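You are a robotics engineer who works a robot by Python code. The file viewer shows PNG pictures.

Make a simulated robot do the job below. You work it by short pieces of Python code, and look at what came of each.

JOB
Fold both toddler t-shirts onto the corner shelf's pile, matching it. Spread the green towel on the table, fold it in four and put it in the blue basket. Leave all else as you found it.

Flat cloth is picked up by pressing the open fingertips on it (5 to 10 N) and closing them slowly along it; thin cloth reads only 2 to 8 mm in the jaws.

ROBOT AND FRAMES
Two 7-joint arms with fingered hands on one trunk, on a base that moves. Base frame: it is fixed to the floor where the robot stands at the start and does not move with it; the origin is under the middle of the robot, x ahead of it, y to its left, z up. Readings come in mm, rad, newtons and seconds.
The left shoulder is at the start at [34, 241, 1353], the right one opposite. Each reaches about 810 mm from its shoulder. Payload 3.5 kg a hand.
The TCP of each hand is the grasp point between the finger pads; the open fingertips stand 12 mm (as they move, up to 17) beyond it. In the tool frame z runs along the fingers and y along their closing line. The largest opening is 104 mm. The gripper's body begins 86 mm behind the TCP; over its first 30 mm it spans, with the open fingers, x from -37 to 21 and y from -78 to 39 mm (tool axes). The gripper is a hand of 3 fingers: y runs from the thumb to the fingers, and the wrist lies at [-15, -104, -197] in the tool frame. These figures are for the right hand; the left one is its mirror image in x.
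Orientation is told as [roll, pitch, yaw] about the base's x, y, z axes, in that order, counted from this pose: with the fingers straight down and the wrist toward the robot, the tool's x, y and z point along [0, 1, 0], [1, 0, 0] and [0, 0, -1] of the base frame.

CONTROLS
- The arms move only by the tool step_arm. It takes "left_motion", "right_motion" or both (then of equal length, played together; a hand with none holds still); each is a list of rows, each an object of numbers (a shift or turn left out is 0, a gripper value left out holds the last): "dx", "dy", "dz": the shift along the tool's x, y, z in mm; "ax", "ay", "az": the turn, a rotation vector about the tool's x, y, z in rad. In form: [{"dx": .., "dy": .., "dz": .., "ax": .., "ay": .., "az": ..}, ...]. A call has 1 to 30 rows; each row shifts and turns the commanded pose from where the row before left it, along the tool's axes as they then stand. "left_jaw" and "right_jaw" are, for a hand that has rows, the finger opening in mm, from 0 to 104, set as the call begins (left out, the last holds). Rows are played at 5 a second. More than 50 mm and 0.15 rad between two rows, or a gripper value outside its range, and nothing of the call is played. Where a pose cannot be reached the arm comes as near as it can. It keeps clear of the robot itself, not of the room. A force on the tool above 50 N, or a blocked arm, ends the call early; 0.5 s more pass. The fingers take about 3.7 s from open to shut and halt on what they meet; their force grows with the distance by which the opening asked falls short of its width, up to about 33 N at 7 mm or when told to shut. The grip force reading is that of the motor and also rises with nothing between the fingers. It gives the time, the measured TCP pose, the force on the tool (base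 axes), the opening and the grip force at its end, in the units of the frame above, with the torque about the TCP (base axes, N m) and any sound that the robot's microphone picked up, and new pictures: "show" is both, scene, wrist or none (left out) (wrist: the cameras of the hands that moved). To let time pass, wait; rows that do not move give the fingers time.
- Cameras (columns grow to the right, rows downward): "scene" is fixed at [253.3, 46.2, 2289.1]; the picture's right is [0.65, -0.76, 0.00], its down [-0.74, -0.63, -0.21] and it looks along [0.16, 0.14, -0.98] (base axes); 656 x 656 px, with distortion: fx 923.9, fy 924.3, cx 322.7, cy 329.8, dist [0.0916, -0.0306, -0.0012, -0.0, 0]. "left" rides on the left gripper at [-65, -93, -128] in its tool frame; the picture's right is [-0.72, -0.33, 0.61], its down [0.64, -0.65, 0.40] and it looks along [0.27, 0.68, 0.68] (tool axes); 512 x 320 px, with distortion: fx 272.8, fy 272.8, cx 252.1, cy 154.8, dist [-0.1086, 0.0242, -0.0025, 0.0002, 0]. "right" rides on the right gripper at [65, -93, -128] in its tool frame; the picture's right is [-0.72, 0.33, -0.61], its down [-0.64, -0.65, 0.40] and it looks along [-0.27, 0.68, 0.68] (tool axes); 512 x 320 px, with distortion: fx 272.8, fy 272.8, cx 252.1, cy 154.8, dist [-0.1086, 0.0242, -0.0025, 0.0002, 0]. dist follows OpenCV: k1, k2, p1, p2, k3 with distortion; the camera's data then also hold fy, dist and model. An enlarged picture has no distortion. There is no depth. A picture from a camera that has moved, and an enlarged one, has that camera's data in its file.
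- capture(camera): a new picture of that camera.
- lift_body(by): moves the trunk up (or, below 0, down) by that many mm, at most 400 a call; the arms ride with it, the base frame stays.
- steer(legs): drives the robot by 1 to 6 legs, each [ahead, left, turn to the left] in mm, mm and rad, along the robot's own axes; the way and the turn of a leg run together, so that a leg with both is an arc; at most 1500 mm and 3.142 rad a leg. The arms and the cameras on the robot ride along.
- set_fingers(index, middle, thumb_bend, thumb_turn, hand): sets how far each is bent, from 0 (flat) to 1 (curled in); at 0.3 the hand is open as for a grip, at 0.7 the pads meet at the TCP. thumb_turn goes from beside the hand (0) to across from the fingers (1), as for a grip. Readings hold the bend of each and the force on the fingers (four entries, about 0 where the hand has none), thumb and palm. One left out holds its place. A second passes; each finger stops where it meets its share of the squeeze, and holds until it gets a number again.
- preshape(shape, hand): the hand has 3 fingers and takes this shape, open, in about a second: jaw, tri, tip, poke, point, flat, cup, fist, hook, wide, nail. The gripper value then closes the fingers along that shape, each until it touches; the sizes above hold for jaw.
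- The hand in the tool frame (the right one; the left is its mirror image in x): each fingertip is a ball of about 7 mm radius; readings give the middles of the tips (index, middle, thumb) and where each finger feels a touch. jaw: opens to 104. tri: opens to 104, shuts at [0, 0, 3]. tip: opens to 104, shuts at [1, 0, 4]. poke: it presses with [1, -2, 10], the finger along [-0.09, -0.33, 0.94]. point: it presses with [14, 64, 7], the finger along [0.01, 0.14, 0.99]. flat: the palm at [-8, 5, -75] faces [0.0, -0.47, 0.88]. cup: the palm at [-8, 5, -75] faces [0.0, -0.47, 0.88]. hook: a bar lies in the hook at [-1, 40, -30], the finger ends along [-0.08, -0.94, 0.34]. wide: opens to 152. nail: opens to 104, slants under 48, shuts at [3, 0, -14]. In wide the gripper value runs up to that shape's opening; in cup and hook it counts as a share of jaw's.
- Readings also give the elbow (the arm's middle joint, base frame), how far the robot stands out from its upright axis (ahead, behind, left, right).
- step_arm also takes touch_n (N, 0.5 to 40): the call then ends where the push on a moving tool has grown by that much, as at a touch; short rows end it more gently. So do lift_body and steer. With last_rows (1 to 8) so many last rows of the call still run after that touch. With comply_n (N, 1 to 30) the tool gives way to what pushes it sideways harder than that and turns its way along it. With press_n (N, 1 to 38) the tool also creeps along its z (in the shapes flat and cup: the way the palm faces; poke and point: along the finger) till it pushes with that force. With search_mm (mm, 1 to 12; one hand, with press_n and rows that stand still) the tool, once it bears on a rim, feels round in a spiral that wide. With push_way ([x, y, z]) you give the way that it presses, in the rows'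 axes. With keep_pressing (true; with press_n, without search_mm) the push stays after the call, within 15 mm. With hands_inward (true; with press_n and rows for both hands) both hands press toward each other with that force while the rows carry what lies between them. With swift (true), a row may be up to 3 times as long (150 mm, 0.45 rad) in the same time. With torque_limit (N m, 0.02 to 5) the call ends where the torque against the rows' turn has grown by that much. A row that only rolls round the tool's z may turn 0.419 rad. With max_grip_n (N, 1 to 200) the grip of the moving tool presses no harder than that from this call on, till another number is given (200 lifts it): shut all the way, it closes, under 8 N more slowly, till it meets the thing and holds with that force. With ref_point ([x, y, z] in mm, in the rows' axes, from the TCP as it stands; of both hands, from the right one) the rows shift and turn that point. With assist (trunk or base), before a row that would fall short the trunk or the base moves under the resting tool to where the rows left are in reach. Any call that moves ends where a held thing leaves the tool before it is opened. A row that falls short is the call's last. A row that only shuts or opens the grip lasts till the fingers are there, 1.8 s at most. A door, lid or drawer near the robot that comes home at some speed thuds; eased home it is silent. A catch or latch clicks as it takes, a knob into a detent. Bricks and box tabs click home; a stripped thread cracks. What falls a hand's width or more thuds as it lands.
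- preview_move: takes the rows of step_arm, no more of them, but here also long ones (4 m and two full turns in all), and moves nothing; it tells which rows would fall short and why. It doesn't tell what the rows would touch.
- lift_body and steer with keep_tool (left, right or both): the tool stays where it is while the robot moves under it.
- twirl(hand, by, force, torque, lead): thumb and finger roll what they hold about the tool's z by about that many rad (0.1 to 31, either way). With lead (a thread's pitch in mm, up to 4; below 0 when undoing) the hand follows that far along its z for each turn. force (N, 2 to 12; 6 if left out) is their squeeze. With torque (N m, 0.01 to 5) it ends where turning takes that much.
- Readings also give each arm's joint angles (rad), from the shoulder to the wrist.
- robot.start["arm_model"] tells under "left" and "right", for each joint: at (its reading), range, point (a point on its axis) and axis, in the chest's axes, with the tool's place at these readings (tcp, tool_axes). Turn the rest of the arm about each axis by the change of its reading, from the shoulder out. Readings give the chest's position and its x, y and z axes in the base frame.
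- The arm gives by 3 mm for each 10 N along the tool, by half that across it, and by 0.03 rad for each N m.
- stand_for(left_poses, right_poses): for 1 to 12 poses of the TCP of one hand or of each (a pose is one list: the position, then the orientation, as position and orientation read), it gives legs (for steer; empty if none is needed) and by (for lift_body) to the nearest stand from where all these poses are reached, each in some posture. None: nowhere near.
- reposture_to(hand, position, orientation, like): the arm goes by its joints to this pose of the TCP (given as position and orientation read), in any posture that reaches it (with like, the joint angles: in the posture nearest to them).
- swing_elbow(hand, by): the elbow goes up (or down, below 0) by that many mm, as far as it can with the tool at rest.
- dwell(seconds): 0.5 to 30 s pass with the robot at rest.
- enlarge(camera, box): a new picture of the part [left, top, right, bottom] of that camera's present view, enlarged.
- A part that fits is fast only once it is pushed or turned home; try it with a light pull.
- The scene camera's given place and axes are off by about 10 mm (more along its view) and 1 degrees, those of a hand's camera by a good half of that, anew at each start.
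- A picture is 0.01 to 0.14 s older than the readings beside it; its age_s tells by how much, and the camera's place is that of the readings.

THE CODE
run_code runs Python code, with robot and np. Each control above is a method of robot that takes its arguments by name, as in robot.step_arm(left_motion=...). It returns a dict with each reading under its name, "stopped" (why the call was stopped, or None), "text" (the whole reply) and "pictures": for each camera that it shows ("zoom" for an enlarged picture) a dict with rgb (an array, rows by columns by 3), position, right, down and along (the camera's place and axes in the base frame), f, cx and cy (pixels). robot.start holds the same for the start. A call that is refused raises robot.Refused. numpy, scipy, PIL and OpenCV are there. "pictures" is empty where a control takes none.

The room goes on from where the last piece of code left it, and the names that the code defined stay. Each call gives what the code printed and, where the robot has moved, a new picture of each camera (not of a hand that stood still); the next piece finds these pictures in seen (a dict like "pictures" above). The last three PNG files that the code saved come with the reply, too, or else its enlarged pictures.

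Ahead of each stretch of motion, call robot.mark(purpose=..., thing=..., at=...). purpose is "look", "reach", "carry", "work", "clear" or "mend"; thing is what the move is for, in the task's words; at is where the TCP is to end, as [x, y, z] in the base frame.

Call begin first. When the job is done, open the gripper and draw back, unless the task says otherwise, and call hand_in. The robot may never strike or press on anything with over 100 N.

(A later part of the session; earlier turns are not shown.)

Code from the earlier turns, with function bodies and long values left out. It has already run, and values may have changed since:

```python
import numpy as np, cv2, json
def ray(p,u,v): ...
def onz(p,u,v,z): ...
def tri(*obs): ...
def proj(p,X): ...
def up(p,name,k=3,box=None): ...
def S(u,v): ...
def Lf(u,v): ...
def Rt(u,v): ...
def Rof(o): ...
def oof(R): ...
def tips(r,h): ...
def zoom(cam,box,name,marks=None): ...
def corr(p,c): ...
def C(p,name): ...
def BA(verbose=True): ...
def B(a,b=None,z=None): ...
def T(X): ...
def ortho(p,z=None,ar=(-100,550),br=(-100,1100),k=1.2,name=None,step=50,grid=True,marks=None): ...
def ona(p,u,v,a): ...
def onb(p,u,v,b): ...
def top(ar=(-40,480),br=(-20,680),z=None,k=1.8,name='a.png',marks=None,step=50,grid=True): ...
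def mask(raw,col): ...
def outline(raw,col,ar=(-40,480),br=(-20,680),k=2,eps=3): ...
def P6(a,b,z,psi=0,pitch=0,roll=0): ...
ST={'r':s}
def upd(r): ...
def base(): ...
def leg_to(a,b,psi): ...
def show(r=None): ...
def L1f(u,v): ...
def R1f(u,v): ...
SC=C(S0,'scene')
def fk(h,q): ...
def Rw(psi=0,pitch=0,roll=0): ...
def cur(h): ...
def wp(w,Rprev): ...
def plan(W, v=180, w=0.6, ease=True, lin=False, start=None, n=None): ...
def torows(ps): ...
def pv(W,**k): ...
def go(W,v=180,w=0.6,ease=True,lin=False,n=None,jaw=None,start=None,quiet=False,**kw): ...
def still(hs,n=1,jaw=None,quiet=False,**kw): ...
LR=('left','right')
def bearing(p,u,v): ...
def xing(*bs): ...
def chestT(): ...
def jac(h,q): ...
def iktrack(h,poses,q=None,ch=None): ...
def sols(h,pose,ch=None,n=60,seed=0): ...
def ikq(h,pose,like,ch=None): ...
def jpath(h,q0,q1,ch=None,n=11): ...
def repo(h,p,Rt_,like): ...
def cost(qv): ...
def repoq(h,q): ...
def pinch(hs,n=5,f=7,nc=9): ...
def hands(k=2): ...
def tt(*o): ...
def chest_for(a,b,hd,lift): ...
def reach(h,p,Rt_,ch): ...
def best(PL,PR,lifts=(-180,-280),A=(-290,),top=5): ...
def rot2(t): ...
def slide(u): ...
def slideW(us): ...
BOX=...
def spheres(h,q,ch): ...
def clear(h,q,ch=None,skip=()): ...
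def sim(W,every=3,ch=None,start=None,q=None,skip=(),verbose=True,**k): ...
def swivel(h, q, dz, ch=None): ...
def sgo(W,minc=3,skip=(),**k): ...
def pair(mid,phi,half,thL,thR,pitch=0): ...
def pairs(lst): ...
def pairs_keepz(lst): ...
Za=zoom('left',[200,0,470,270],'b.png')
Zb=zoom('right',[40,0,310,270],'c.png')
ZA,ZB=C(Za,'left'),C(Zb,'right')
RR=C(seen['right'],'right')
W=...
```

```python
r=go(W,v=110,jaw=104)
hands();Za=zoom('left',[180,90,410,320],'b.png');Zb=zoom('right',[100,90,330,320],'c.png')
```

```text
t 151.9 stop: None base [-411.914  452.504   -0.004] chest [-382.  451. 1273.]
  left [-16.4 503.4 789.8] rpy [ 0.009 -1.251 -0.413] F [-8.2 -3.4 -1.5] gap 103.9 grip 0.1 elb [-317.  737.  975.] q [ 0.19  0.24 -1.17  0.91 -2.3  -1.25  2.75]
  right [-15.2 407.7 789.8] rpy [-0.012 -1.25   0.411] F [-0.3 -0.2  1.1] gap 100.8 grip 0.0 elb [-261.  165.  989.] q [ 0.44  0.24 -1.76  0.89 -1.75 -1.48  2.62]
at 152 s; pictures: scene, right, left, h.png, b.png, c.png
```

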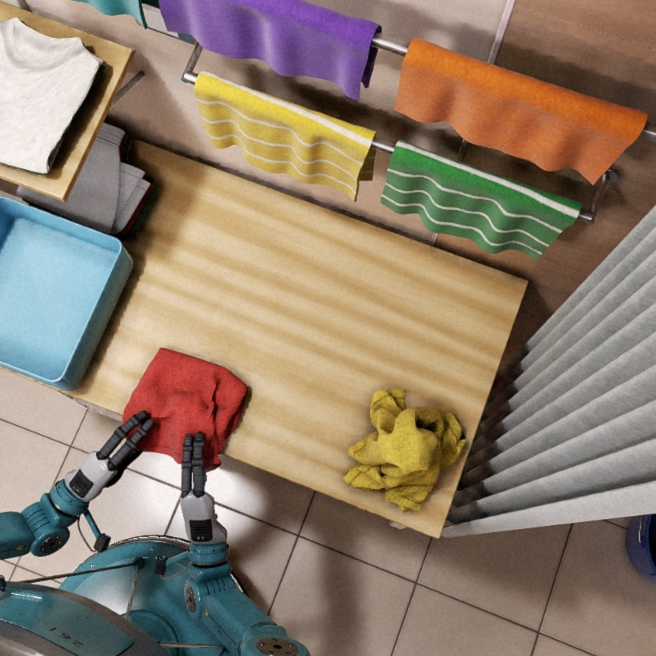

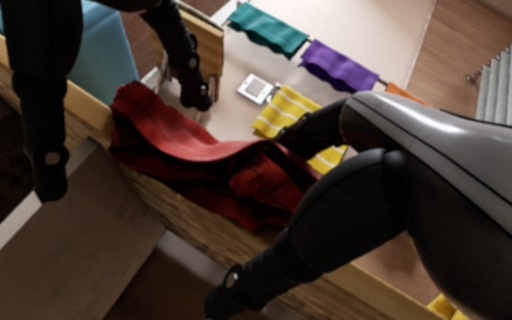

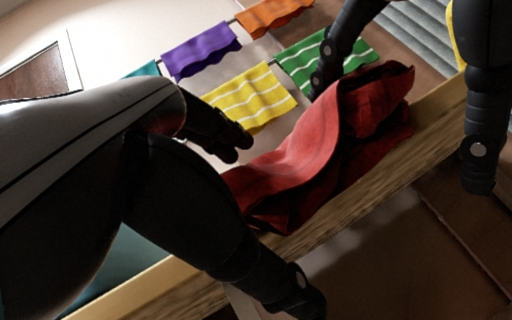

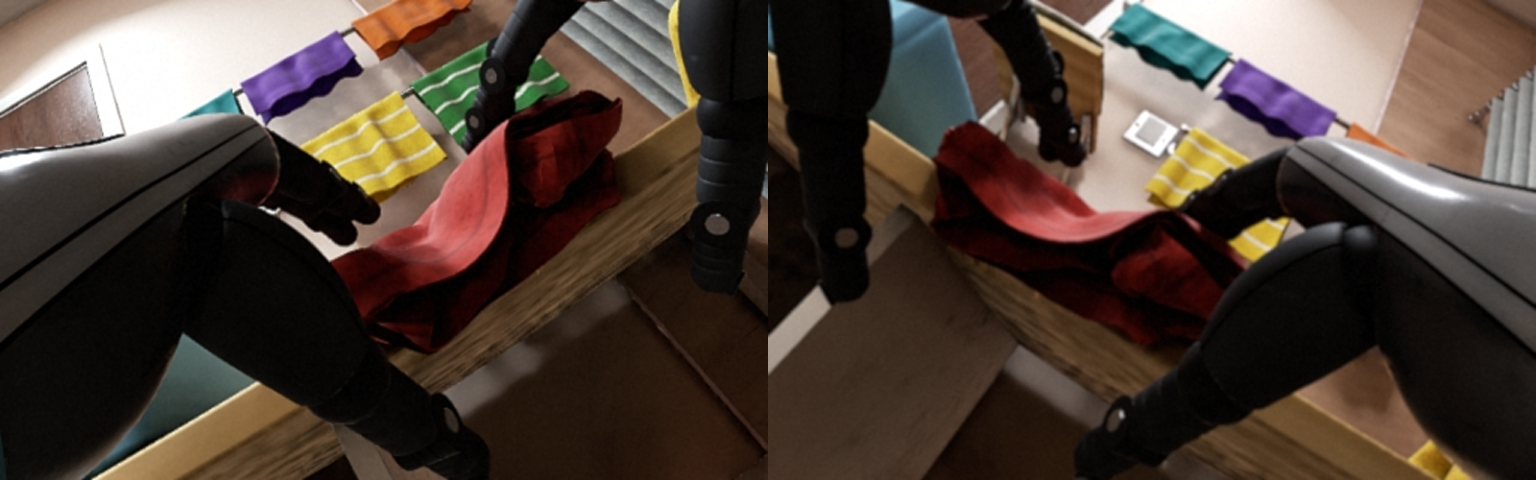

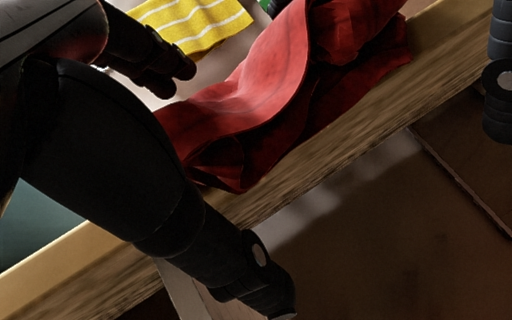

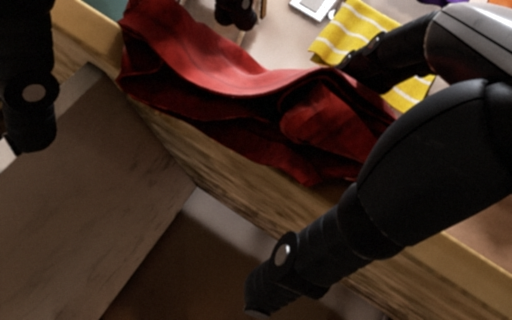

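```python
print('tip L',tt((Za,'left',240,192),(Zb,'right',116,82)),'tip R',tt((Za,'left',411,57),(Zb,'right',308,186)))
ZA,ZB=C(Za,'left'),C(Zb,'right')
print('table top edge',[ona(ZA,u,v,-2) for u,v in [(0,272),(90,222),(440,3),(0,318)]],[ona(ZB,u,v,-2) for u,v in [(450,230),(512,262),(512,290)]])
for h in LR: print(h,T(tips(ST['r'],h)).round(0))
```

```text
tip L (array([-25., 502., 767.]), [0.4, 0.4]) tip R (array([-23., 406., 776.]), [0.6, 0.6])
table top edge [array([ -2., 617., 800.]), array([ -2., 570., 797.]), array([ -2., 356., 797.]), array([ -2., 622., 781.])] [array([ -2., 333., 800.]), array([ -2., 299., 804.]), array([ -2., 296., 792.])]
left [[  0. 490. 844.]
 [  9. 504. 844.]
 [-33. 511. 732.]]
right [[  1. 421. 844.]
 [ 10. 407. 845.]
 [-31. 400. 732.]]
at 152 s; pictures: none, as the robot has not moved
```

```python
r=go({'left':[(-3,499,790)],'right':[(-3,411,790)]},v=45,quiet=True)
r=still(LR,6,jaw=60,quiet=True)
for h in LR: print(h,T(tips(r,h)).round(0))
r=go({'left':[(-3,499,800),(-5,499,820)],'right':[(-3,411,800),(-5,411,822)]},v=35,quiet=True)
r=go({'left':[(-10,499,817)],'right':[(-10,411,819)]},n=13,jaw=0)
for h in LR: print(h,T(tips(r,h)).round(0))
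hands();Za=zoom('left',[180,90,410,320],'b.png');Zb=zoom('right',[100,90,330,320],'c.png')
```

```text
left [[  6. 489. 813.]
 [ 13. 504. 814.]
 [ -8. 501. 767.]]
right [[  9. 421. 824.]
 [ 15. 406. 823.]
 [-11. 405. 753.]]
t 156.5 stop: stopped in row 5 (left hand): the held thing left the tool; the commanded pose is now the measured one base [-411.914  452.504   -0.004] chest [-382.  451. 1273.]
  left [ -4.9 499.1 815.4] rpy [ 0.009 -1.25  -0.412] F [-8.4 -4.7 -1.2] gap 56.5 grip 0.0 elb [-319.  757.  978.] q [ 0.19  0.3  -1.15  1.09 -2.26 -1.15  2.67]
  right [ -3.9 411.3 818.2] rpy [-0.016 -1.246  0.412] F [ 0.2  1.2 -0.2] gap 61.0 grip 0.0 elb [-246.  141. 1000.] q [ 0.5   0.32 -1.77  1.1  -1.7  -1.44  2.51]
t 162.3 stop: None base [-411.914  452.504   -0.004] chest [-382.  451. 1273.]
  left [ -9.8 498.5 817.5] rpy [ 0.011 -1.251 -0.413] F [-8.  -4.4 -1.4] gap 0.0 grip 14.8 elb [-323.  759.  979.] q [ 0.18  0.31 -1.15  1.11 -2.26 -1.15  2.66]
  right [ -9.7 411.3 819.1] rpy [-0.016 -1.248  0.414] F [0.3 0.3 1.5] gap 0.0 grip 14.9 elb [-249.  140.  999.] q [ 0.49  0.33 -1.78  1.12 -1.7  -1.44  2.5 ]
left [[-10. 490. 817.]
 [ -0. 506. 816.]
 [-10. 498. 802.]]
right [[ -6. 416. 820.]
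 [  2. 403. 820.]
 [-10. 410. 803.]]
at 162 s; pictures: scene, right, left, h.png, b.png, c.png
```

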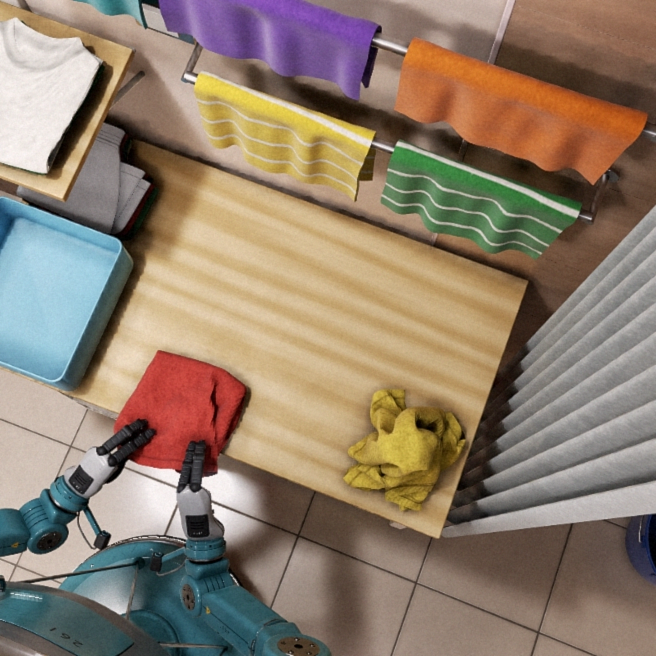

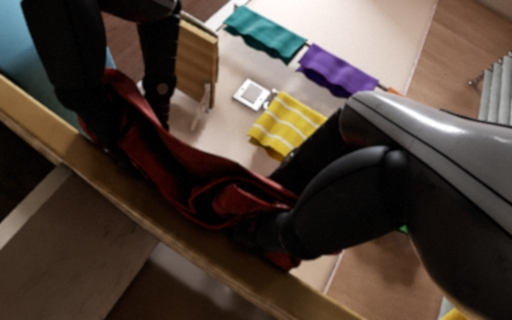

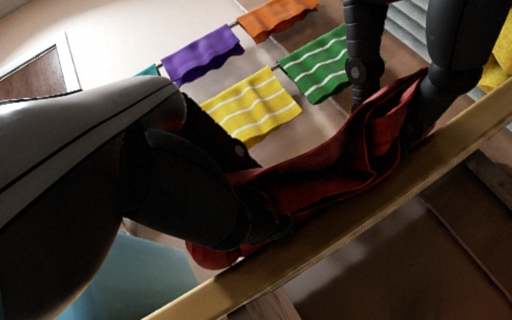

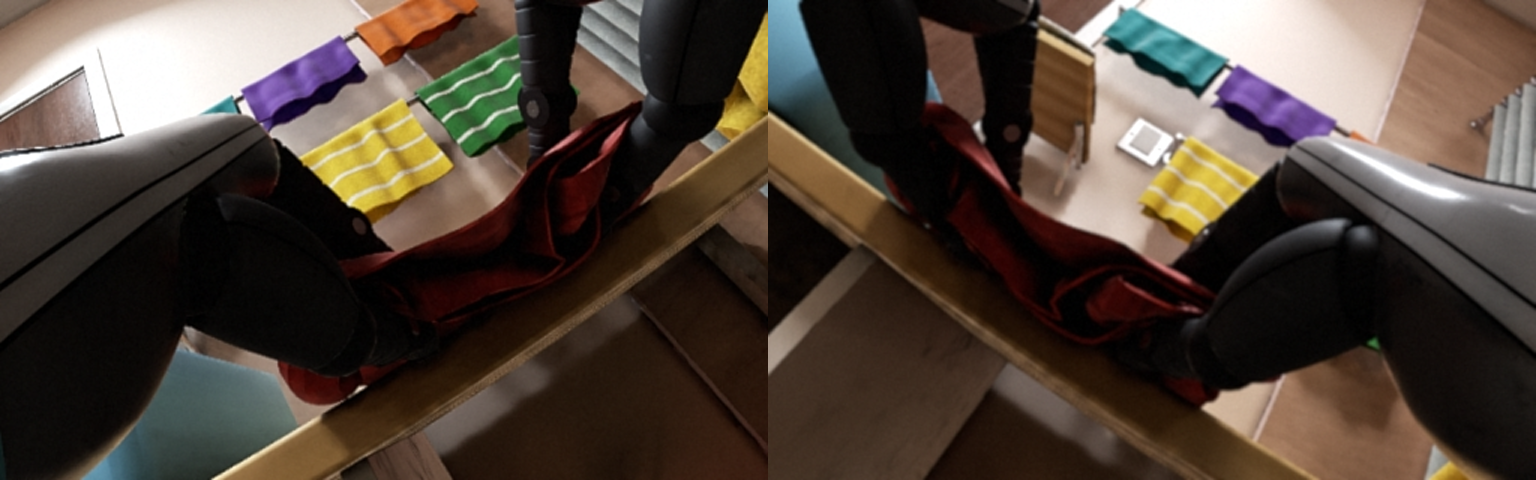

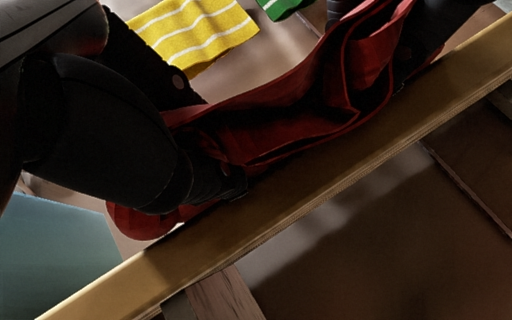

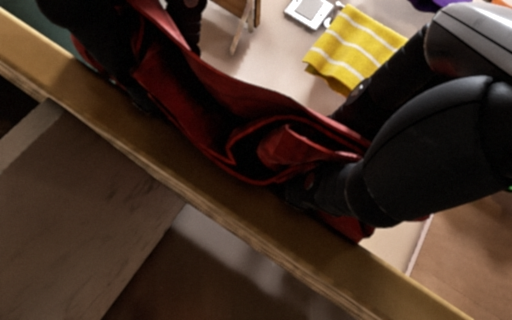

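```python
robot.mark(purpose='carry',thing='folded red t-shirt, to the pile on the corner shelf',at=list(B(410,796,1200)))
W={'left':[(-6,499,860,-.41,-1.1),(35,501,950,-.41,-.75),(95,502,1035,-.41,-.45)],'right':[(-6,411,861,.41,-1.1),(35,409,950,.41,-.75),(95,408,1035,.41,-.45)]}
r=sgo(W,v=100,w=.45)
hands();Za=zoom('left',[230,60,490,320],'b.png');Zb=zoom('right',[20,60,280,320],'c.png')
```

```text
left min clearance (61, 'thumb', 'unit') row 0 of 14 max err 0 end q [ 0.72  0.5  -0.89  2.13  0.17 -1.19  0.74] elb [-183.  818. 1062.]
right min clearance (72, 'hand', 'table') row 0 of 14 max err 0 end q [ 1.21  0.65 -1.46  2.12  0.18 -1.11  1.26] elb [-128.   50. 1165.]
t 165.7 stop: None base [-411.914  452.504   -0.004] chest [-382.  451. 1273.]
  left [  94.7  501.8 1034.5] rpy [-0.    -0.45  -0.412] F [-2.9 -1.3 -1. ] gap 0.0 grip 15.1 elb [-182.  820. 1065.] q [ 0.74  0.52 -0.91  2.13  0.18 -1.18  0.76]
  right [  95.3  408.3 1034.9] rpy [-0.    -0.454  0.409] F [-0.4  1.   0.1] gap 0.0 grip 14.5 elb [-128.   50. 1165.] q [ 1.21  0.65 -1.46  2.12  0.18 -1.12  1.26]
at 166 s; pictures: scene, right, left, h.png, b.png, c.png
```

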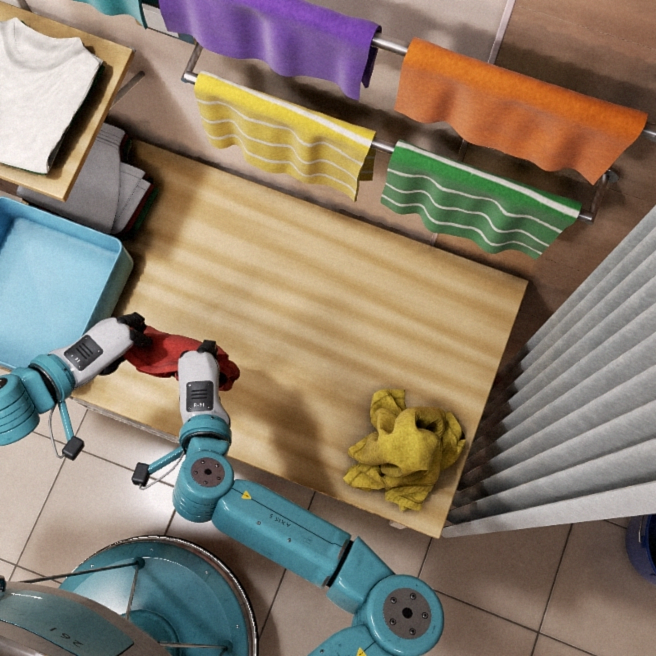

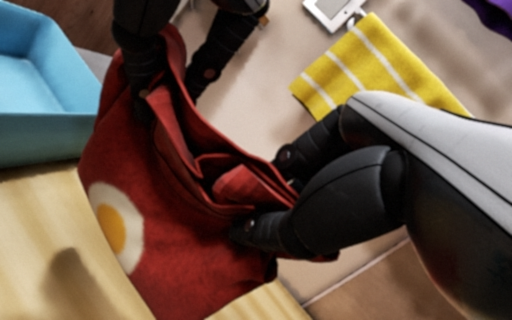

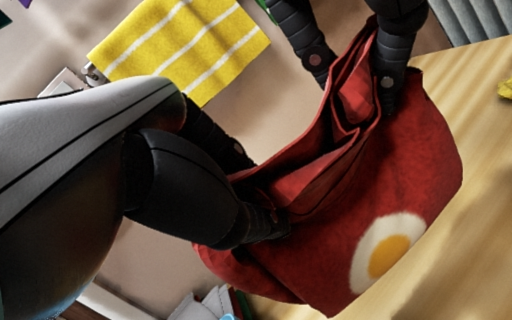

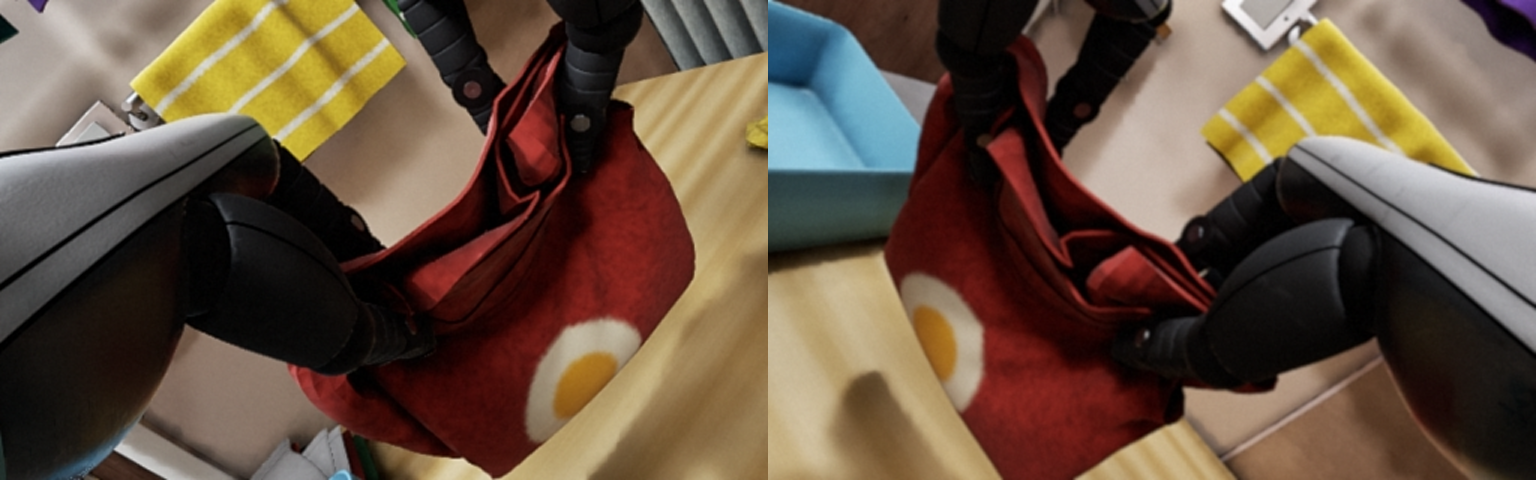

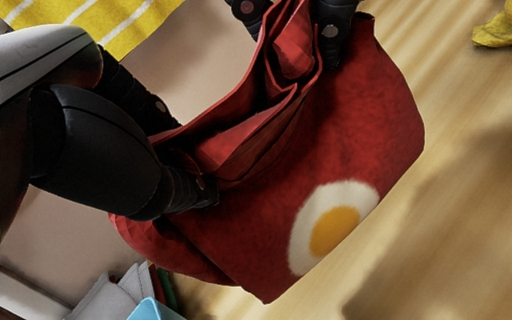

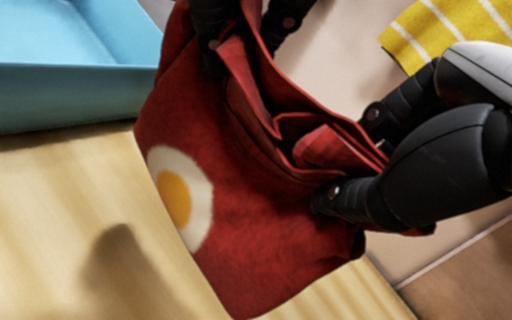

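```python
print('bot L',tt((Za,'left',265,303),(Zb,'right',134,132)),'bot R',tt((Za,'left',423,148),(Zb,'right',235,318)),'logo',tt((Za,'left',335,232),(Zb,'right',173,199)))
print('hem top L',tt((Za,'left',152,138),(Zb,'right',238,10)))
r=upd(robot.lift_body(by=215));show()
r=sgo({h:[tuple(cur(h)[0]+[0,0,1365-cur(h)[0][2]])] for h in LR},v=160)
r=upd(robot.steer(legs=[leg_to(-335,748,0)]));show();print(r['chest axes'])
hands()
```

```text
bot L (array([112., 537., 914.]), [1.0, 1.0]) bot R (array([ 94., 382., 906.]), [0.2, 0.2]) logo (array([ 93., 470., 926.]), [0.2, 0.2])
hem top L (array([  69.,  502., 1066.]), [5.1, 5.1])
t 169.2 stop: None base [-411.914  452.504   -0.004] chest [-408.  451. 1488.]
  left [  95.8  501.5 1248.1] rpy [-0.    -0.452 -0.41 ] F [-3.3 -0.8 -1.9] gap 0.0 grip 15.0 elb [-225.  772. 1246.] q [ 0.52  0.33 -0.67  2.02  0.18 -1.16  0.47]
  right [  95.7  408.  1249. ] rpy [-0.    -0.454  0.409] F [-0.3  1.5 -0.7] gap 0.0 grip 15.1 elb [-196.   96. 1283.] q [ 0.7   0.46 -0.9   2.01  0.19 -1.13  0.72]
left min clearance (236, 'fing', 'shelf') row 0 of 5 max err 0 end q [ 0.79  0.26 -0.59  2.09  0.34 -1.49  0.46] elb [-162.  754. 1295.]
right min clearance (177, 'elbow', 'curtain') row 5 of 5 max err 0 end q [ 0.95  0.41 -0.8   2.08  0.42 -1.41  0.69] elb [-146.  109. 1335.]
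t 170.6 stop: None base [-411.914  452.504   -0.004] chest [-408.  451. 1488.]
  left [  96.   501.7 1366.2] rpy [ 0.    -0.452 -0.412] F [-3.5 -1.4 -0.8] gap 0.0 grip 15.1 elb [-163.  754. 1296.] q [ 0.79  0.26 -0.59  2.09  0.34 -1.5   0.46]
  right [  95.7  408.2 1366. ] rpy [ 0.    -0.454  0.411] F [-0.3  1.3 -1.5] gap 0.0 grip 15.1 elb [-147.  111. 1333.] q [ 0.94  0.4  -0.79  2.08  0.42 -1.42  0.68]
t 173.2 stop: None base [-336.455  745.007    0.001] chest [-332.  749. 1488.]
  left [ 171.8  799.8 1365.8] rpy [-0.002 -0.452 -0.408] F [-3.4 -1.7 -0.8] gap 0.0 grip 14.9 elb [ -87. 1050. 1295.] q [ 0.79  0.26 -0.59  2.09  0.34 -1.5   0.46]
  right [ 171.6  706.3 1365.6] rpy [ 0.002 -0.445  0.41 ] F [-0.1  0.9 -0.7] gap 0.0 grip 14.8 elb [ -70.  408. 1334.] q [ 0.94  0.4  -0.78  2.08  0.42 -1.42  0.68]
[[0.9443, 0.3291, -0.0077], [-0.3291, 0.9443, -0.001], [0.0069, 0.0035, 1.0]]
at 173 s; pictures: scene, right, left, h.png
```

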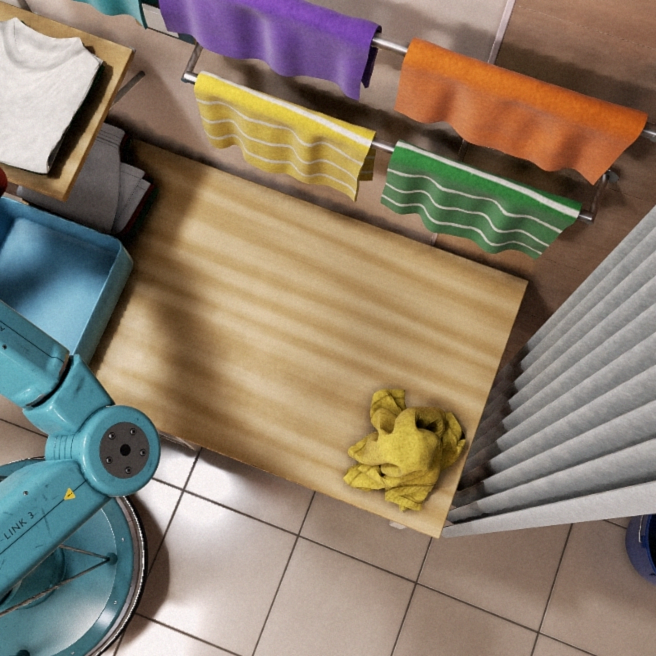

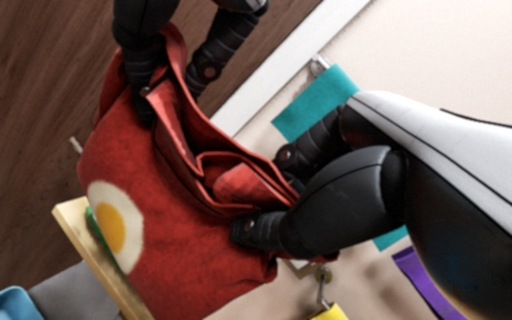

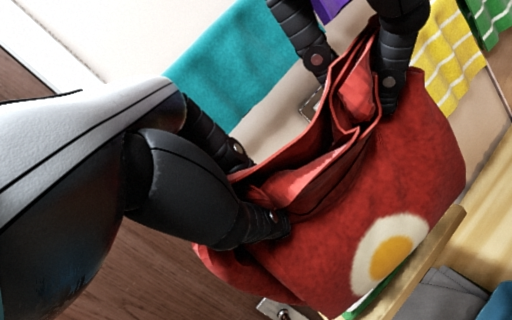

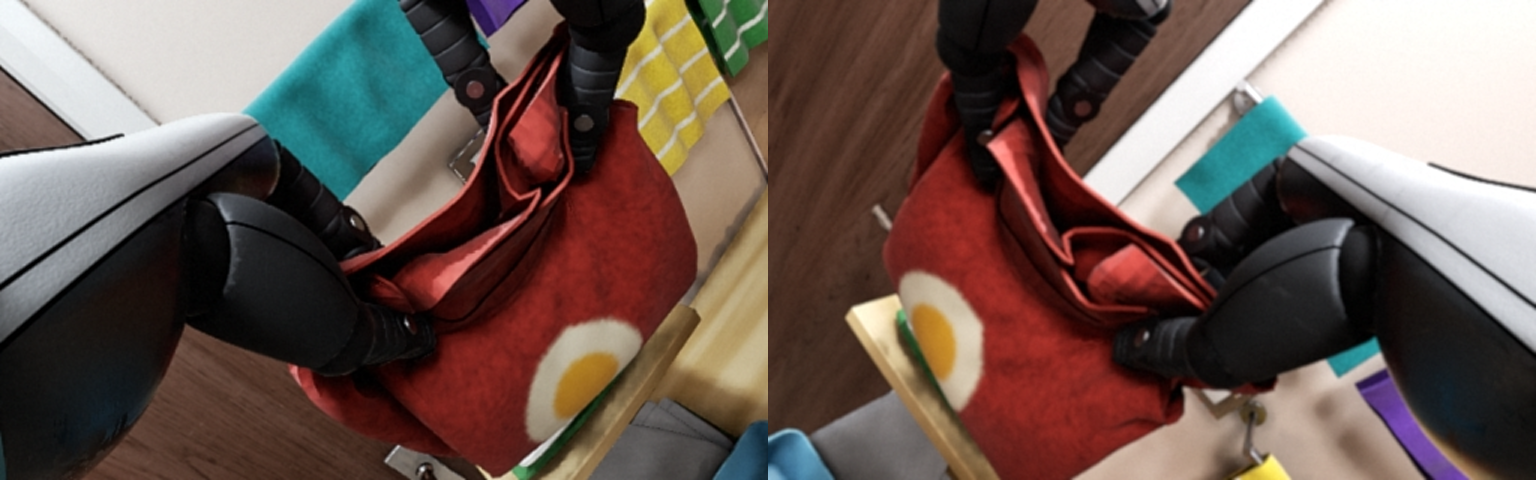

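```python
RR=C(seen['right'],'right');LL=C(seen['left'],'left')
print('shelf L corner',T(onz(RR,52,209,1135)).round(0),'green L',T(onz(RR,88,211,1147)).round(0),'shelf R corner',T(onz(LL,466,208,1135)).round(0))
print('teal corners',tt((seen['right'],'right',271,123),(seen['left'],'left',218,130)),ona(RR,271,123,385),ona(RR,380,252,385),ona(LL,232,133,385),ona(LL,300,60,385))
BOX['upper']=([376,0,1352],[440,830,1490])
bc=745
W=pairs([((228,bc,1335),0,47,.41,.41,-.4),((248,bc,1303),0,47,.41,.41,-.35),((335,bc,1228),0,47,.41,.41,-.15),((376,bc,1206),0,47,.41,.41,-.06)])
sim(W,v=90,every=2);pv(W)
```

```text
shelf L corner [ 217.  855. 1135.] green L [ 247.  832. 1147.] shelf R corner [ 220.  648. 1135.]
teal corners (array([ 331.,  766., 1383.]), [6.9, 6.9]) [ 385.  775. 1365.] [ 385.  546. 1361.] [ 385.  752. 1364.] [ 385.  608. 1361.]
left min clearance (16, 'hand', 'upper') row 14 of 16 max err 25 end q [ 1.25 -0.07 -0.79  0.47  0.72 -0.84 -0.01] elb [ -23.  947. 1411.]
   0 [ 172.  800. 1366.] elb [ -87. 1051. 1295.] q [ 0.79  0.26 -0.59  2.09  0.34 -1.5   0.46] err 0 0.0 (174, 'fing', 'upper')
   2 [ 198.  795. 1356.] elb [ -80. 1044. 1301.] q [ 0.82  0.24 -0.6   1.96  0.35 -1.43  0.42] err 0 0.0 (146, 'fing', 'upper')
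   4 [ 226.  792. 1337.] elb [ -76. 1037. 1305.] q [ 0.84  0.21 -0.61  1.82  0.36 -1.35  0.38] err 0 0.0 (117, 'fing', 'upper')
   6 [ 245.  792. 1308.] elb [ -75. 1033. 1305.] q [ 0.85  0.2  -0.62  1.69  0.38 -1.28  0.35] err 0 0.0 (95, 'fing', 'upper')
   8 [ 267.  792. 1281.] elb [ -68. 1023. 1312.] q [ 0.88  0.17 -0.63  1.52  0.4  -1.22  0.3 ] err 0 0.0 (69, 'fing', 'upper')
   10 [ 294.  792. 1258.] elb [ -56. 1008. 1328.] q [ 0.95  0.12 -0.64  1.3   0.44 -1.15  0.23] err 0 0.0 (44, 'fing', 'upper')
   12 [ 323.  792. 1236.] elb [ -41.  985. 1353.] q [ 1.04  0.04 -0.65  1.    0.49 -1.05  0.13] err 0 0.0 (35, 'fing', 'upper')
   14 [ 352.  792. 1218.] elb [ -24.  941. 1410.] q [ 1.24 -0.11 -0.63  0.47  0.59 -0.87 -0.06] err 0 0.0 (16, 'hand', 'upper')
   16 [ 376.  792. 1206.] elb [ -23.  947. 1411.] q [ 1.25 -0.07 -0.79  0.47  0.72 -0.84 -0.01] err 25 0.05 (22, 'hand', 'upper')
right min clearance (16, 'hand', 'upper') row 14 of 16 max err 19 end q [ 1.34 -0.14 -0.82  0.22  0.85 -0.76 -0.15] elb [ -19.  570. 1437.]
   0 [ 172.  706. 1366.] elb [ -70.  410. 1334.] q [ 0.94  0.4  -0.79  2.08  0.42 -1.42  0.67] err 0 0.0 (174, 'fing', 'upper')
   2 [ 198.  701. 1356.] elb [ -67.  411. 1337.] q [ 0.96  0.39 -0.78  1.97  0.45 -1.35  0.62] err 0 0.0 (146, 'fing', 'upper')
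   4 [ 226.  698. 1337.] elb [ -65.  416. 1338.] q [ 0.96  0.38 -0.79  1.83  0.47 -1.26  0.57] err 0 0.0 (117, 'fing', 'upper')
   6 [ 245.  698. 1308.] elb [ -64.  423. 1336.] q [ 0.96  0.35 -0.81  1.71  0.48 -1.2   0.53] err 0 0.0 (95, 'fing', 'upper')
   8 [ 267.  698. 1281.] elb [ -57.  437. 1340.] q [ 0.99  0.31 -0.83  1.54  0.52 -1.14  0.46] err 0 0.0 (69, 'fing', 'upper')
   10 [ 294.  698. 1258.] elb [ -46.  457. 1351.] q [ 1.04  0.24 -0.85  1.32  0.58 -1.07  0.37] err 0 0.0 (44, 'fing', 'upper')
   12 [ 323.  698. 1236.] elb [ -34.  486. 1369.] q [ 1.11  0.15 -0.86  1.03  0.65 -0.99  0.25] err 0 0.0 (35, 'fing', 'upper')
   14 [ 352.  698. 1218.] elb [ -20.  540. 1410.] q [ 1.25 -0.03 -0.84  0.52  0.77 -0.86  0.01] err 0 0.0 (16, 'hand', 'upper')
   16 [ 376.  698. 1206.] elb [ -19.  570. 1437.] q [ 1.34 -0.14 -0.82  0.22  0.85 -0.76 -0.15] err 19 0.04 (19, 'hand', 'upper')
9 rows: left hand would fall short: row 8, 9 (row 8: the arm is stretched; short by 6.0 mm and 0.017 rad; no clear posture reaches the last pose from here; it does with the base 100.0 mm ahead and 0.0 to the left; with assist the robot looks for a place from which the rows are in reach)
right hand would fall short: row 8, 9 (row 8: the arm is stretched; short by 4.0 mm and 0.0 rad; no clear posture reaches the last pose from here; it does with the base 100.0 mm ahead and 0.0 to the left; with assist the robot looks for a place from which the rows are in reach)
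left fingertips at the last pose, as now bent (base frame): [[473.0, 800.0, 1203.0], [474.0, 818.0, 1202.0], [459.0, 807.0, 1201.0]]
right fingertips at the last pose, as now bent (base frame): [[496.0, 726.0, 1202.0], [511.0, 709.0, 1201.0], [489.0, 708.0, 1200.0]]
at 173 s; pictures: scene
```

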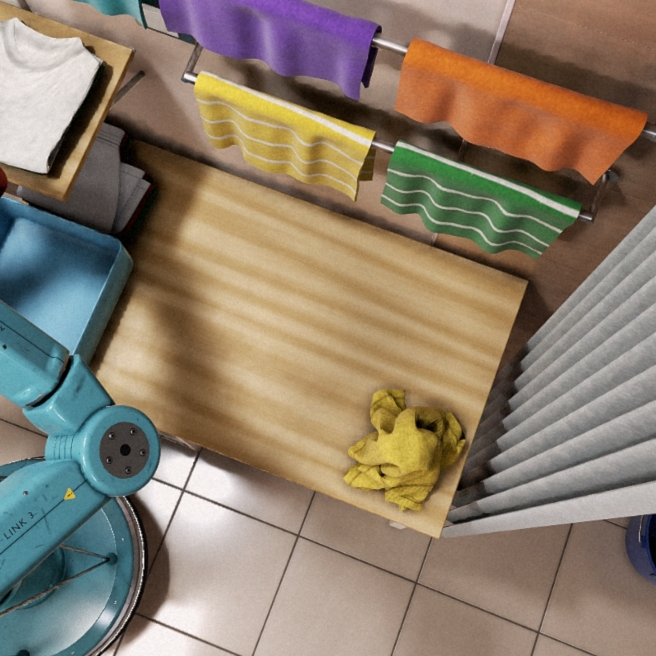

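```python
r=upd(robot.steer(legs=[leg_to(-278,746,0)]));show()
bc=747
W=pairs([((240,bc,1330),0,47,.41,.41,-.4),((249,bc,1303),0,47,.41,.41,-.35),((335,bc,1228),0,47,.41,.41,-.17),((376,bc,1206),0,47,.41,.41,-.08)])
r=sgo(W,v=75)
hands();zoom('scene',[0,0,220,220],'a.png');
```

```text
t 175.0 stop: None base [-278.264  750.803    0.002] chest [-276.  748. 1488.]
  left [ 228.6  798.5 1366.7] rpy [ 0.    -0.454 -0.41 ] F [-2.8 -0.8 -0.5] gap 0.0 grip 14.7 elb [ -28. 1050. 1295.] q [ 0.79  0.26 -0.59  2.09  0.34 -1.5   0.46]
  right [ 228.2  704.9 1366.4] rpy [ 0.002 -0.447  0.409] F [ 0.2  1.2 -0.9] gap 0.0 grip 14.8 elb [ -12.  409. 1334.] q [ 0.94  0.4  -0.78  2.08  0.42 -1.42  0.67]
left min clearance (13, 'hand', 'upper') row 16 of 17 max err 0 end q [ 1.07  0.   -0.66  0.85  0.52 -1.05  0.09] elb [  19.  972. 1362.]
right min clearance (13, 'hand', 'upper') row 16 of 17 max err 0 end q [ 1.14  0.08 -0.88  0.86  0.69 -0.99  0.19] elb [  26.  506. 1375.]
t 179.0 stop: None base [-278.042  750.833    0.002] chest [-275.  748. 1488.]
  left [ 376.1  793.1 1206.4] rpy [-0.005 -0.075 -0.413] F [-3.  -1.3  2.4] gap 0.0 grip 32.8 elb [  24.  975. 1367.] q [ 1.09  0.02 -0.71  0.84  0.57 -1.04  0.1 ]
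  right [ 375.9  701.4 1207.8] rpy [ 0.002 -0.077  0.412] F [-2.5  2.7  3.8] gap 0.0 grip 32.8 elb [  28.  509. 1375.] q [ 1.13  0.07 -0.86  0.86  0.68 -1.    0.18]
at 179 s; pictures: scene, right, left, h.png, a.png
```

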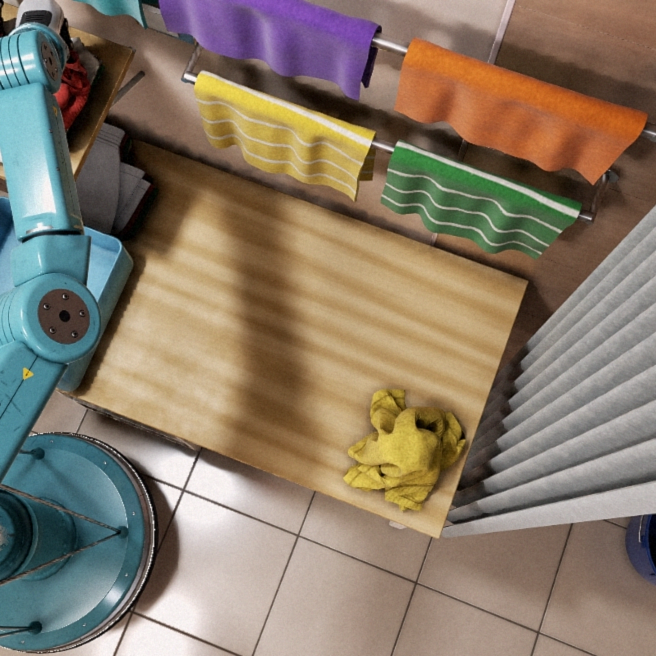

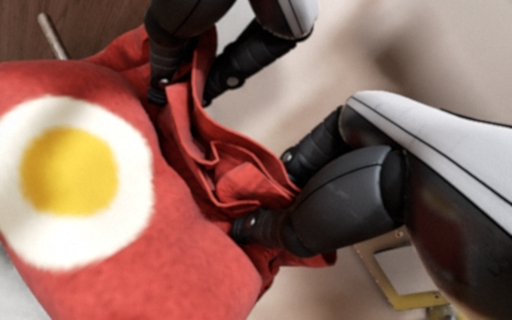

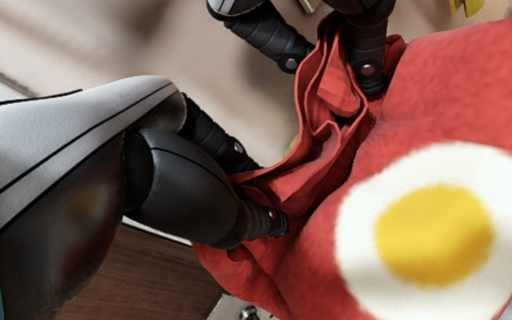

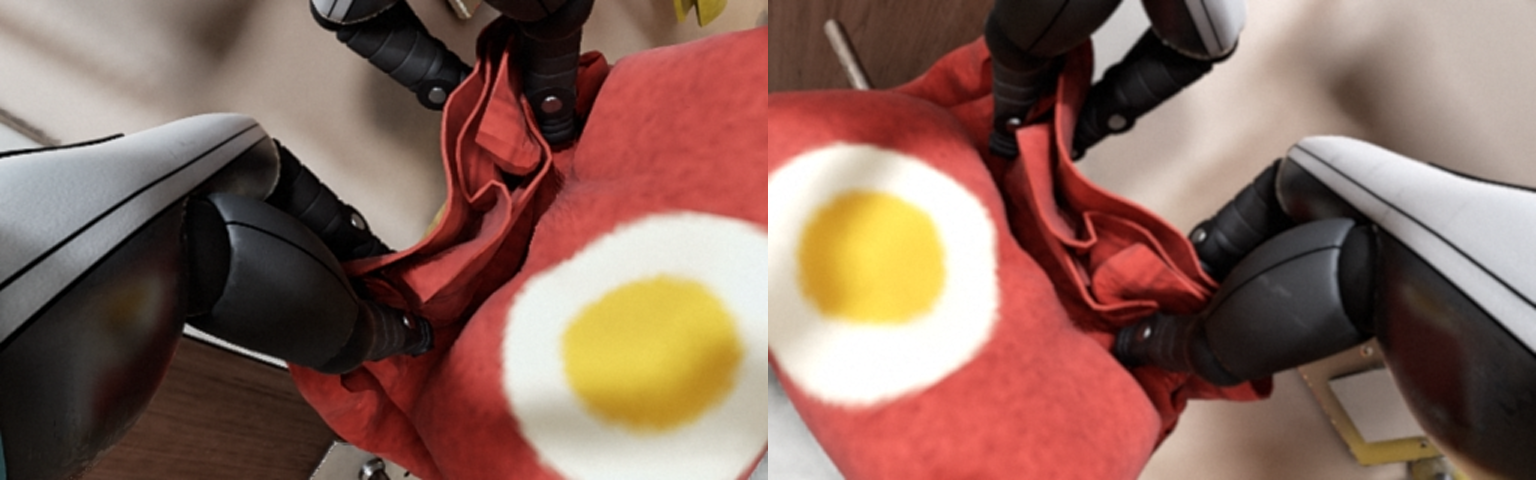

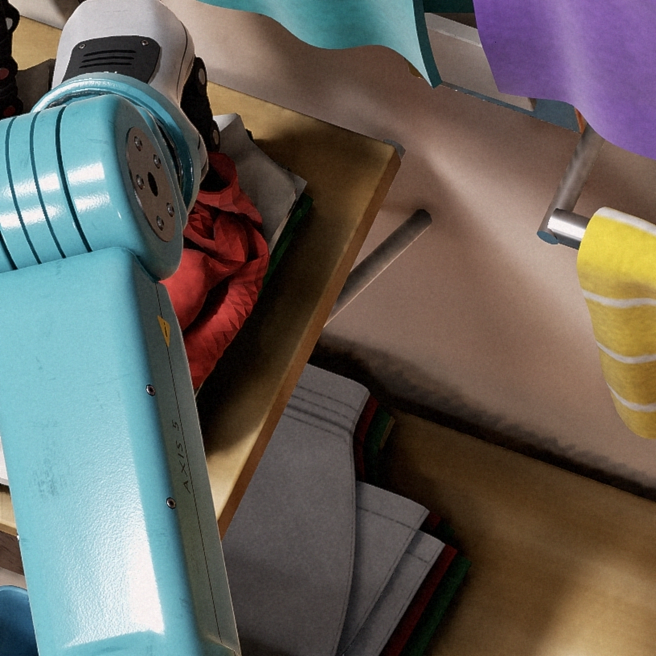

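```python
Lq,Rq=seen['left'],seen['right']
def blob(p,lo,hi):
    h=cv2.cvtColor(p['rgb'],cv2.COLOR_RGB2HSV);m=cv2.inRange(h,np.array(lo),np.array(hi))
    n,l,st,c=cv2.connectedComponentsWithStats(m);i=1+np.argmax(st[1:,4]);return c[i]
a=blob(Lq,(18,150,150),(35,255,255));b=blob(Rq,(18,150,150),(35,255,255));print(a,b,tt((Lq,'left',*a),(Rq,'right',*b)))
RR=C(Rq,'right')
for u,v in [(0,240),(25,285),(48,318)]: print([T(onz(RR,u,v,z)).round(0) for z in (1185,1200,1215)])
```

```text
[434.525 236.816] [ 67.536 172.283] (array([ 292.,  764., 1210.]), [0.5, 0.5])
[array([ 265.,  755., 1185.]), array([ 263.,  752., 1200.]), array([ 262.,  748., 1215.])]
[array([ 264.,  734., 1185.]), array([ 263.,  733., 1200.]), array([ 262.,  732., 1215.])]
[array([ 265.,  718., 1185.]), array([ 264.,  719., 1200.]), array([ 263.,  719., 1215.])]
at 179 s; pictures: none, as the robot has not moved
```

```python
r=sgo(pairs([((388,bc,1213),0,48,.41,.41,-.2)]),v=40,quiet=True)
robot.mark(purpose='clear',thing='folded red t-shirt on the pile',at=list(B(380,795,1270)))
r=sgo(pairs([((398,bc,1217),0,48,.41,.41,-.3)]),n=6,jaw=32,quiet=True)
r=sgo(pairs([((404,bc,1235),0,48,.41,.41,-.42),((385,bc,1268),0,50,.41,.41,-.55),((320,bc,1280),0,54,.41,.41,-.45)]),v=80)
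hands();zoom('scene',[0,0,220,220],'a.png');
```

```text
left min clearance (8, 'hand', 'upper') row 3 of 3 max err 0 end q [ 1.04  0.06 -0.7   0.94  0.53 -0.94  0.13] elb [  15.  988. 1351.]
right min clearance (9, 'hand', 'upper') row 2 of 3 max err 0 end q [ 1.08  0.12 -0.85  0.95  0.63 -0.9   0.21] elb [  20.  494. 1361.]
left min clearance (7, 'hand', 'upper') row 6 of 6 max err 0 end q [ 1.    0.08 -0.7   0.98  0.5  -0.84  0.14] elb [  10.  995. 1340.]
right min clearance (7, 'hand', 'upper') row 6 of 6 max err 0 end q [ 1.04  0.14 -0.84  0.99  0.58 -0.8   0.23] elb [  15.  487. 1350.]
left min clearance (-13, 'fing', 'upper') row 5 of 9 max err 0 end q [ 0.77  0.25 -0.64  1.66  0.34 -1.06  0.35] elb [ -33. 1047. 1289.]
right min clearance (-13, 'fing', 'upper') row 5 of 9 max err 0 end q [ 0.84  0.34 -0.76  1.67  0.38 -1.02  0.48] elb [ -24.  425. 1307.]
Traceback (most recent call last):
  File "code66", line 5, in <module>
    r=sgo(pairs([((404,bc,1235),0,48,.41,.41,-.42),((385,bc,1268),0,50,.41,.41,-.55),((320,bc,1280),0,54,.41,.41,-.45)]),v=80)
  File "code39", line 6, in sgo
    if m<minc or max(x[2] for x in o)>6: raise RuntimeError('not run: %s clearance %s err %.0f'%(h,m,max(x[2] for x in o)))
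                                         ^^^^^^^^^^^^^^^^^^^^^^^^^^^^^^^^^^^^^^^^^^^^^^^^^^^^^^^^^^^^^^^^^^^^^^^^^^^^^^^^^^
RuntimeError: not run: left clearance -13 err 0
at 182 s; pictures: scene, right, left
```

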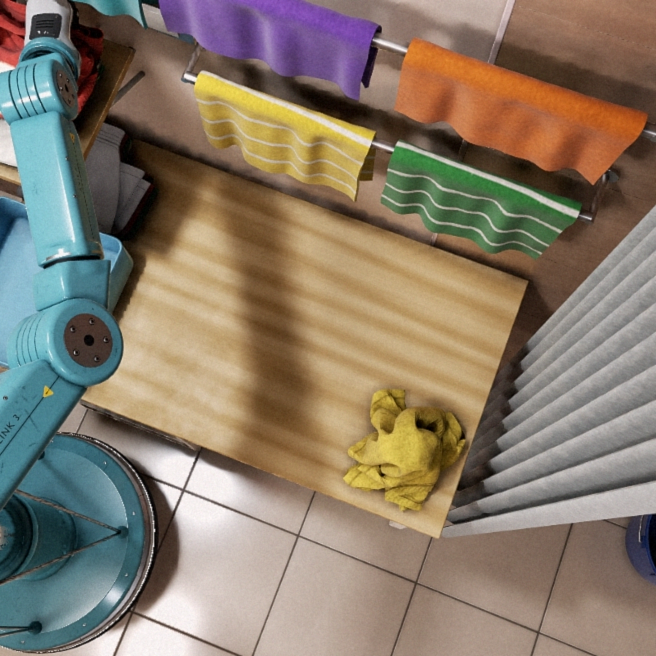

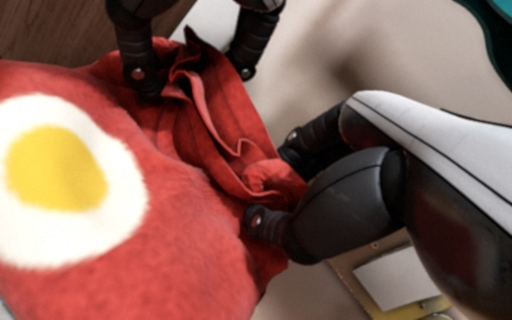

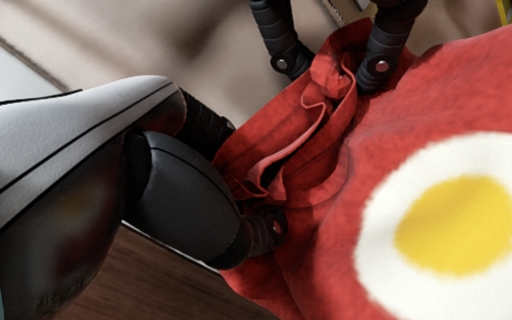

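```python
r=sgo(pairs([((414,bc,1226),0,48,.41,.41,-.65),((416,bc,1246),0,49,.41,.41,-.8),((385,bc,1268),0,51,.41,.41,-.8),((300,bc,1285),0,56,.41,.41,-.55)]),v=70,w=.5)
hands();zoom('scene',[0,0,220,220],'a.png');
```

```text
left min clearance (-5, 'fing', 'upper') row 8 of 15 max err 0 end q [ 0.62  0.22 -0.54  1.8   0.25 -1.03  0.3 ] elb [ -63. 1041. 1259.]
right min clearance (-5, 'fing', 'upper') row 8 of 15 max err 0 end q [ 0.68  0.32 -0.65  1.81  0.26 -1.    0.43] elb [ -53.  428. 1275.]
Traceback (most recent call last):
  File "code67", line 2, in <module>
    r=sgo(pairs([((414,bc,1226),0,48,.41,.41,-.65),((416,bc,1246),0,49,.41,.41,-.8),((385,bc,1268),0,51,.41,.41,-.8),((300,bc,1285),0,56,.41,.41,-.55)]),v=70,w=.5)
  File "code39", line 6, in sgo
    if m<minc or max(x[2] for x in o)>6: raise RuntimeError('not run: %s clearance %s err %.0f'%(h,m,max(x[2] for x in o)))
                                         ^^^^^^^^^^^^^^^^^^^^^^^^^^^^^^^^^^^^^^^^^^^^^^^^^^^^^^^^^^^^^^^^^^^^^^^^^^^^^^^^^^
RuntimeError: not run: left clearance -5 err 0
at 182 s; pictures: none, as the robot has not moved
```

```python
r=sgo(pairs([((414,bc,1226),0,48,.41,.41,-.65),((415,bc,1242),0,49,.41,.41,-.8),((375,bc,1254),0,51,.41,.41,-.82),((290,bc,1280),0,56,.41,.41,-.55)]),v=70,w=.5)
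hands();zoom('scene',[0,0,220,220],'a.png');
```

```text
left min clearance (8, 'hand', 'upper') row 0 of 16 max err 0 end q [ 0.58  0.21 -0.53  1.84  0.23 -1.04  0.28] elb [ -72. 1038. 1250.]
right min clearance (9, 'hand', 'upper') row 0 of 16 max err 0 end q [ 0.64  0.31 -0.63  1.85  0.24 -1.01  0.42] elb [ -62.  430. 1266.]
t 187.1 stop: None base [-278.042  750.833    0.002] chest [-273.  748. 1487.]
  left [ 289.6  803.4 1279.8] rpy [-0.007 -0.555 -0.403] F [-3.2 -0.3 -0.7] gap 34.2 grip 0.1 elb [ -68. 1051. 1256.] q [ 0.6   0.26 -0.57  1.85  0.23 -1.02  0.35]
  right [ 290.5  690.8 1280.1] rpy [ 0.003 -0.55   0.404] F [ 0.5  0.2 -0.1] gap 31.2 grip 0.1 elb [ -61.  430. 1266.] q [ 0.65  0.32 -0.64  1.85  0.24 -1.01  0.43]
at 187 s; pictures: scene, right, left, h.png, a.png
```

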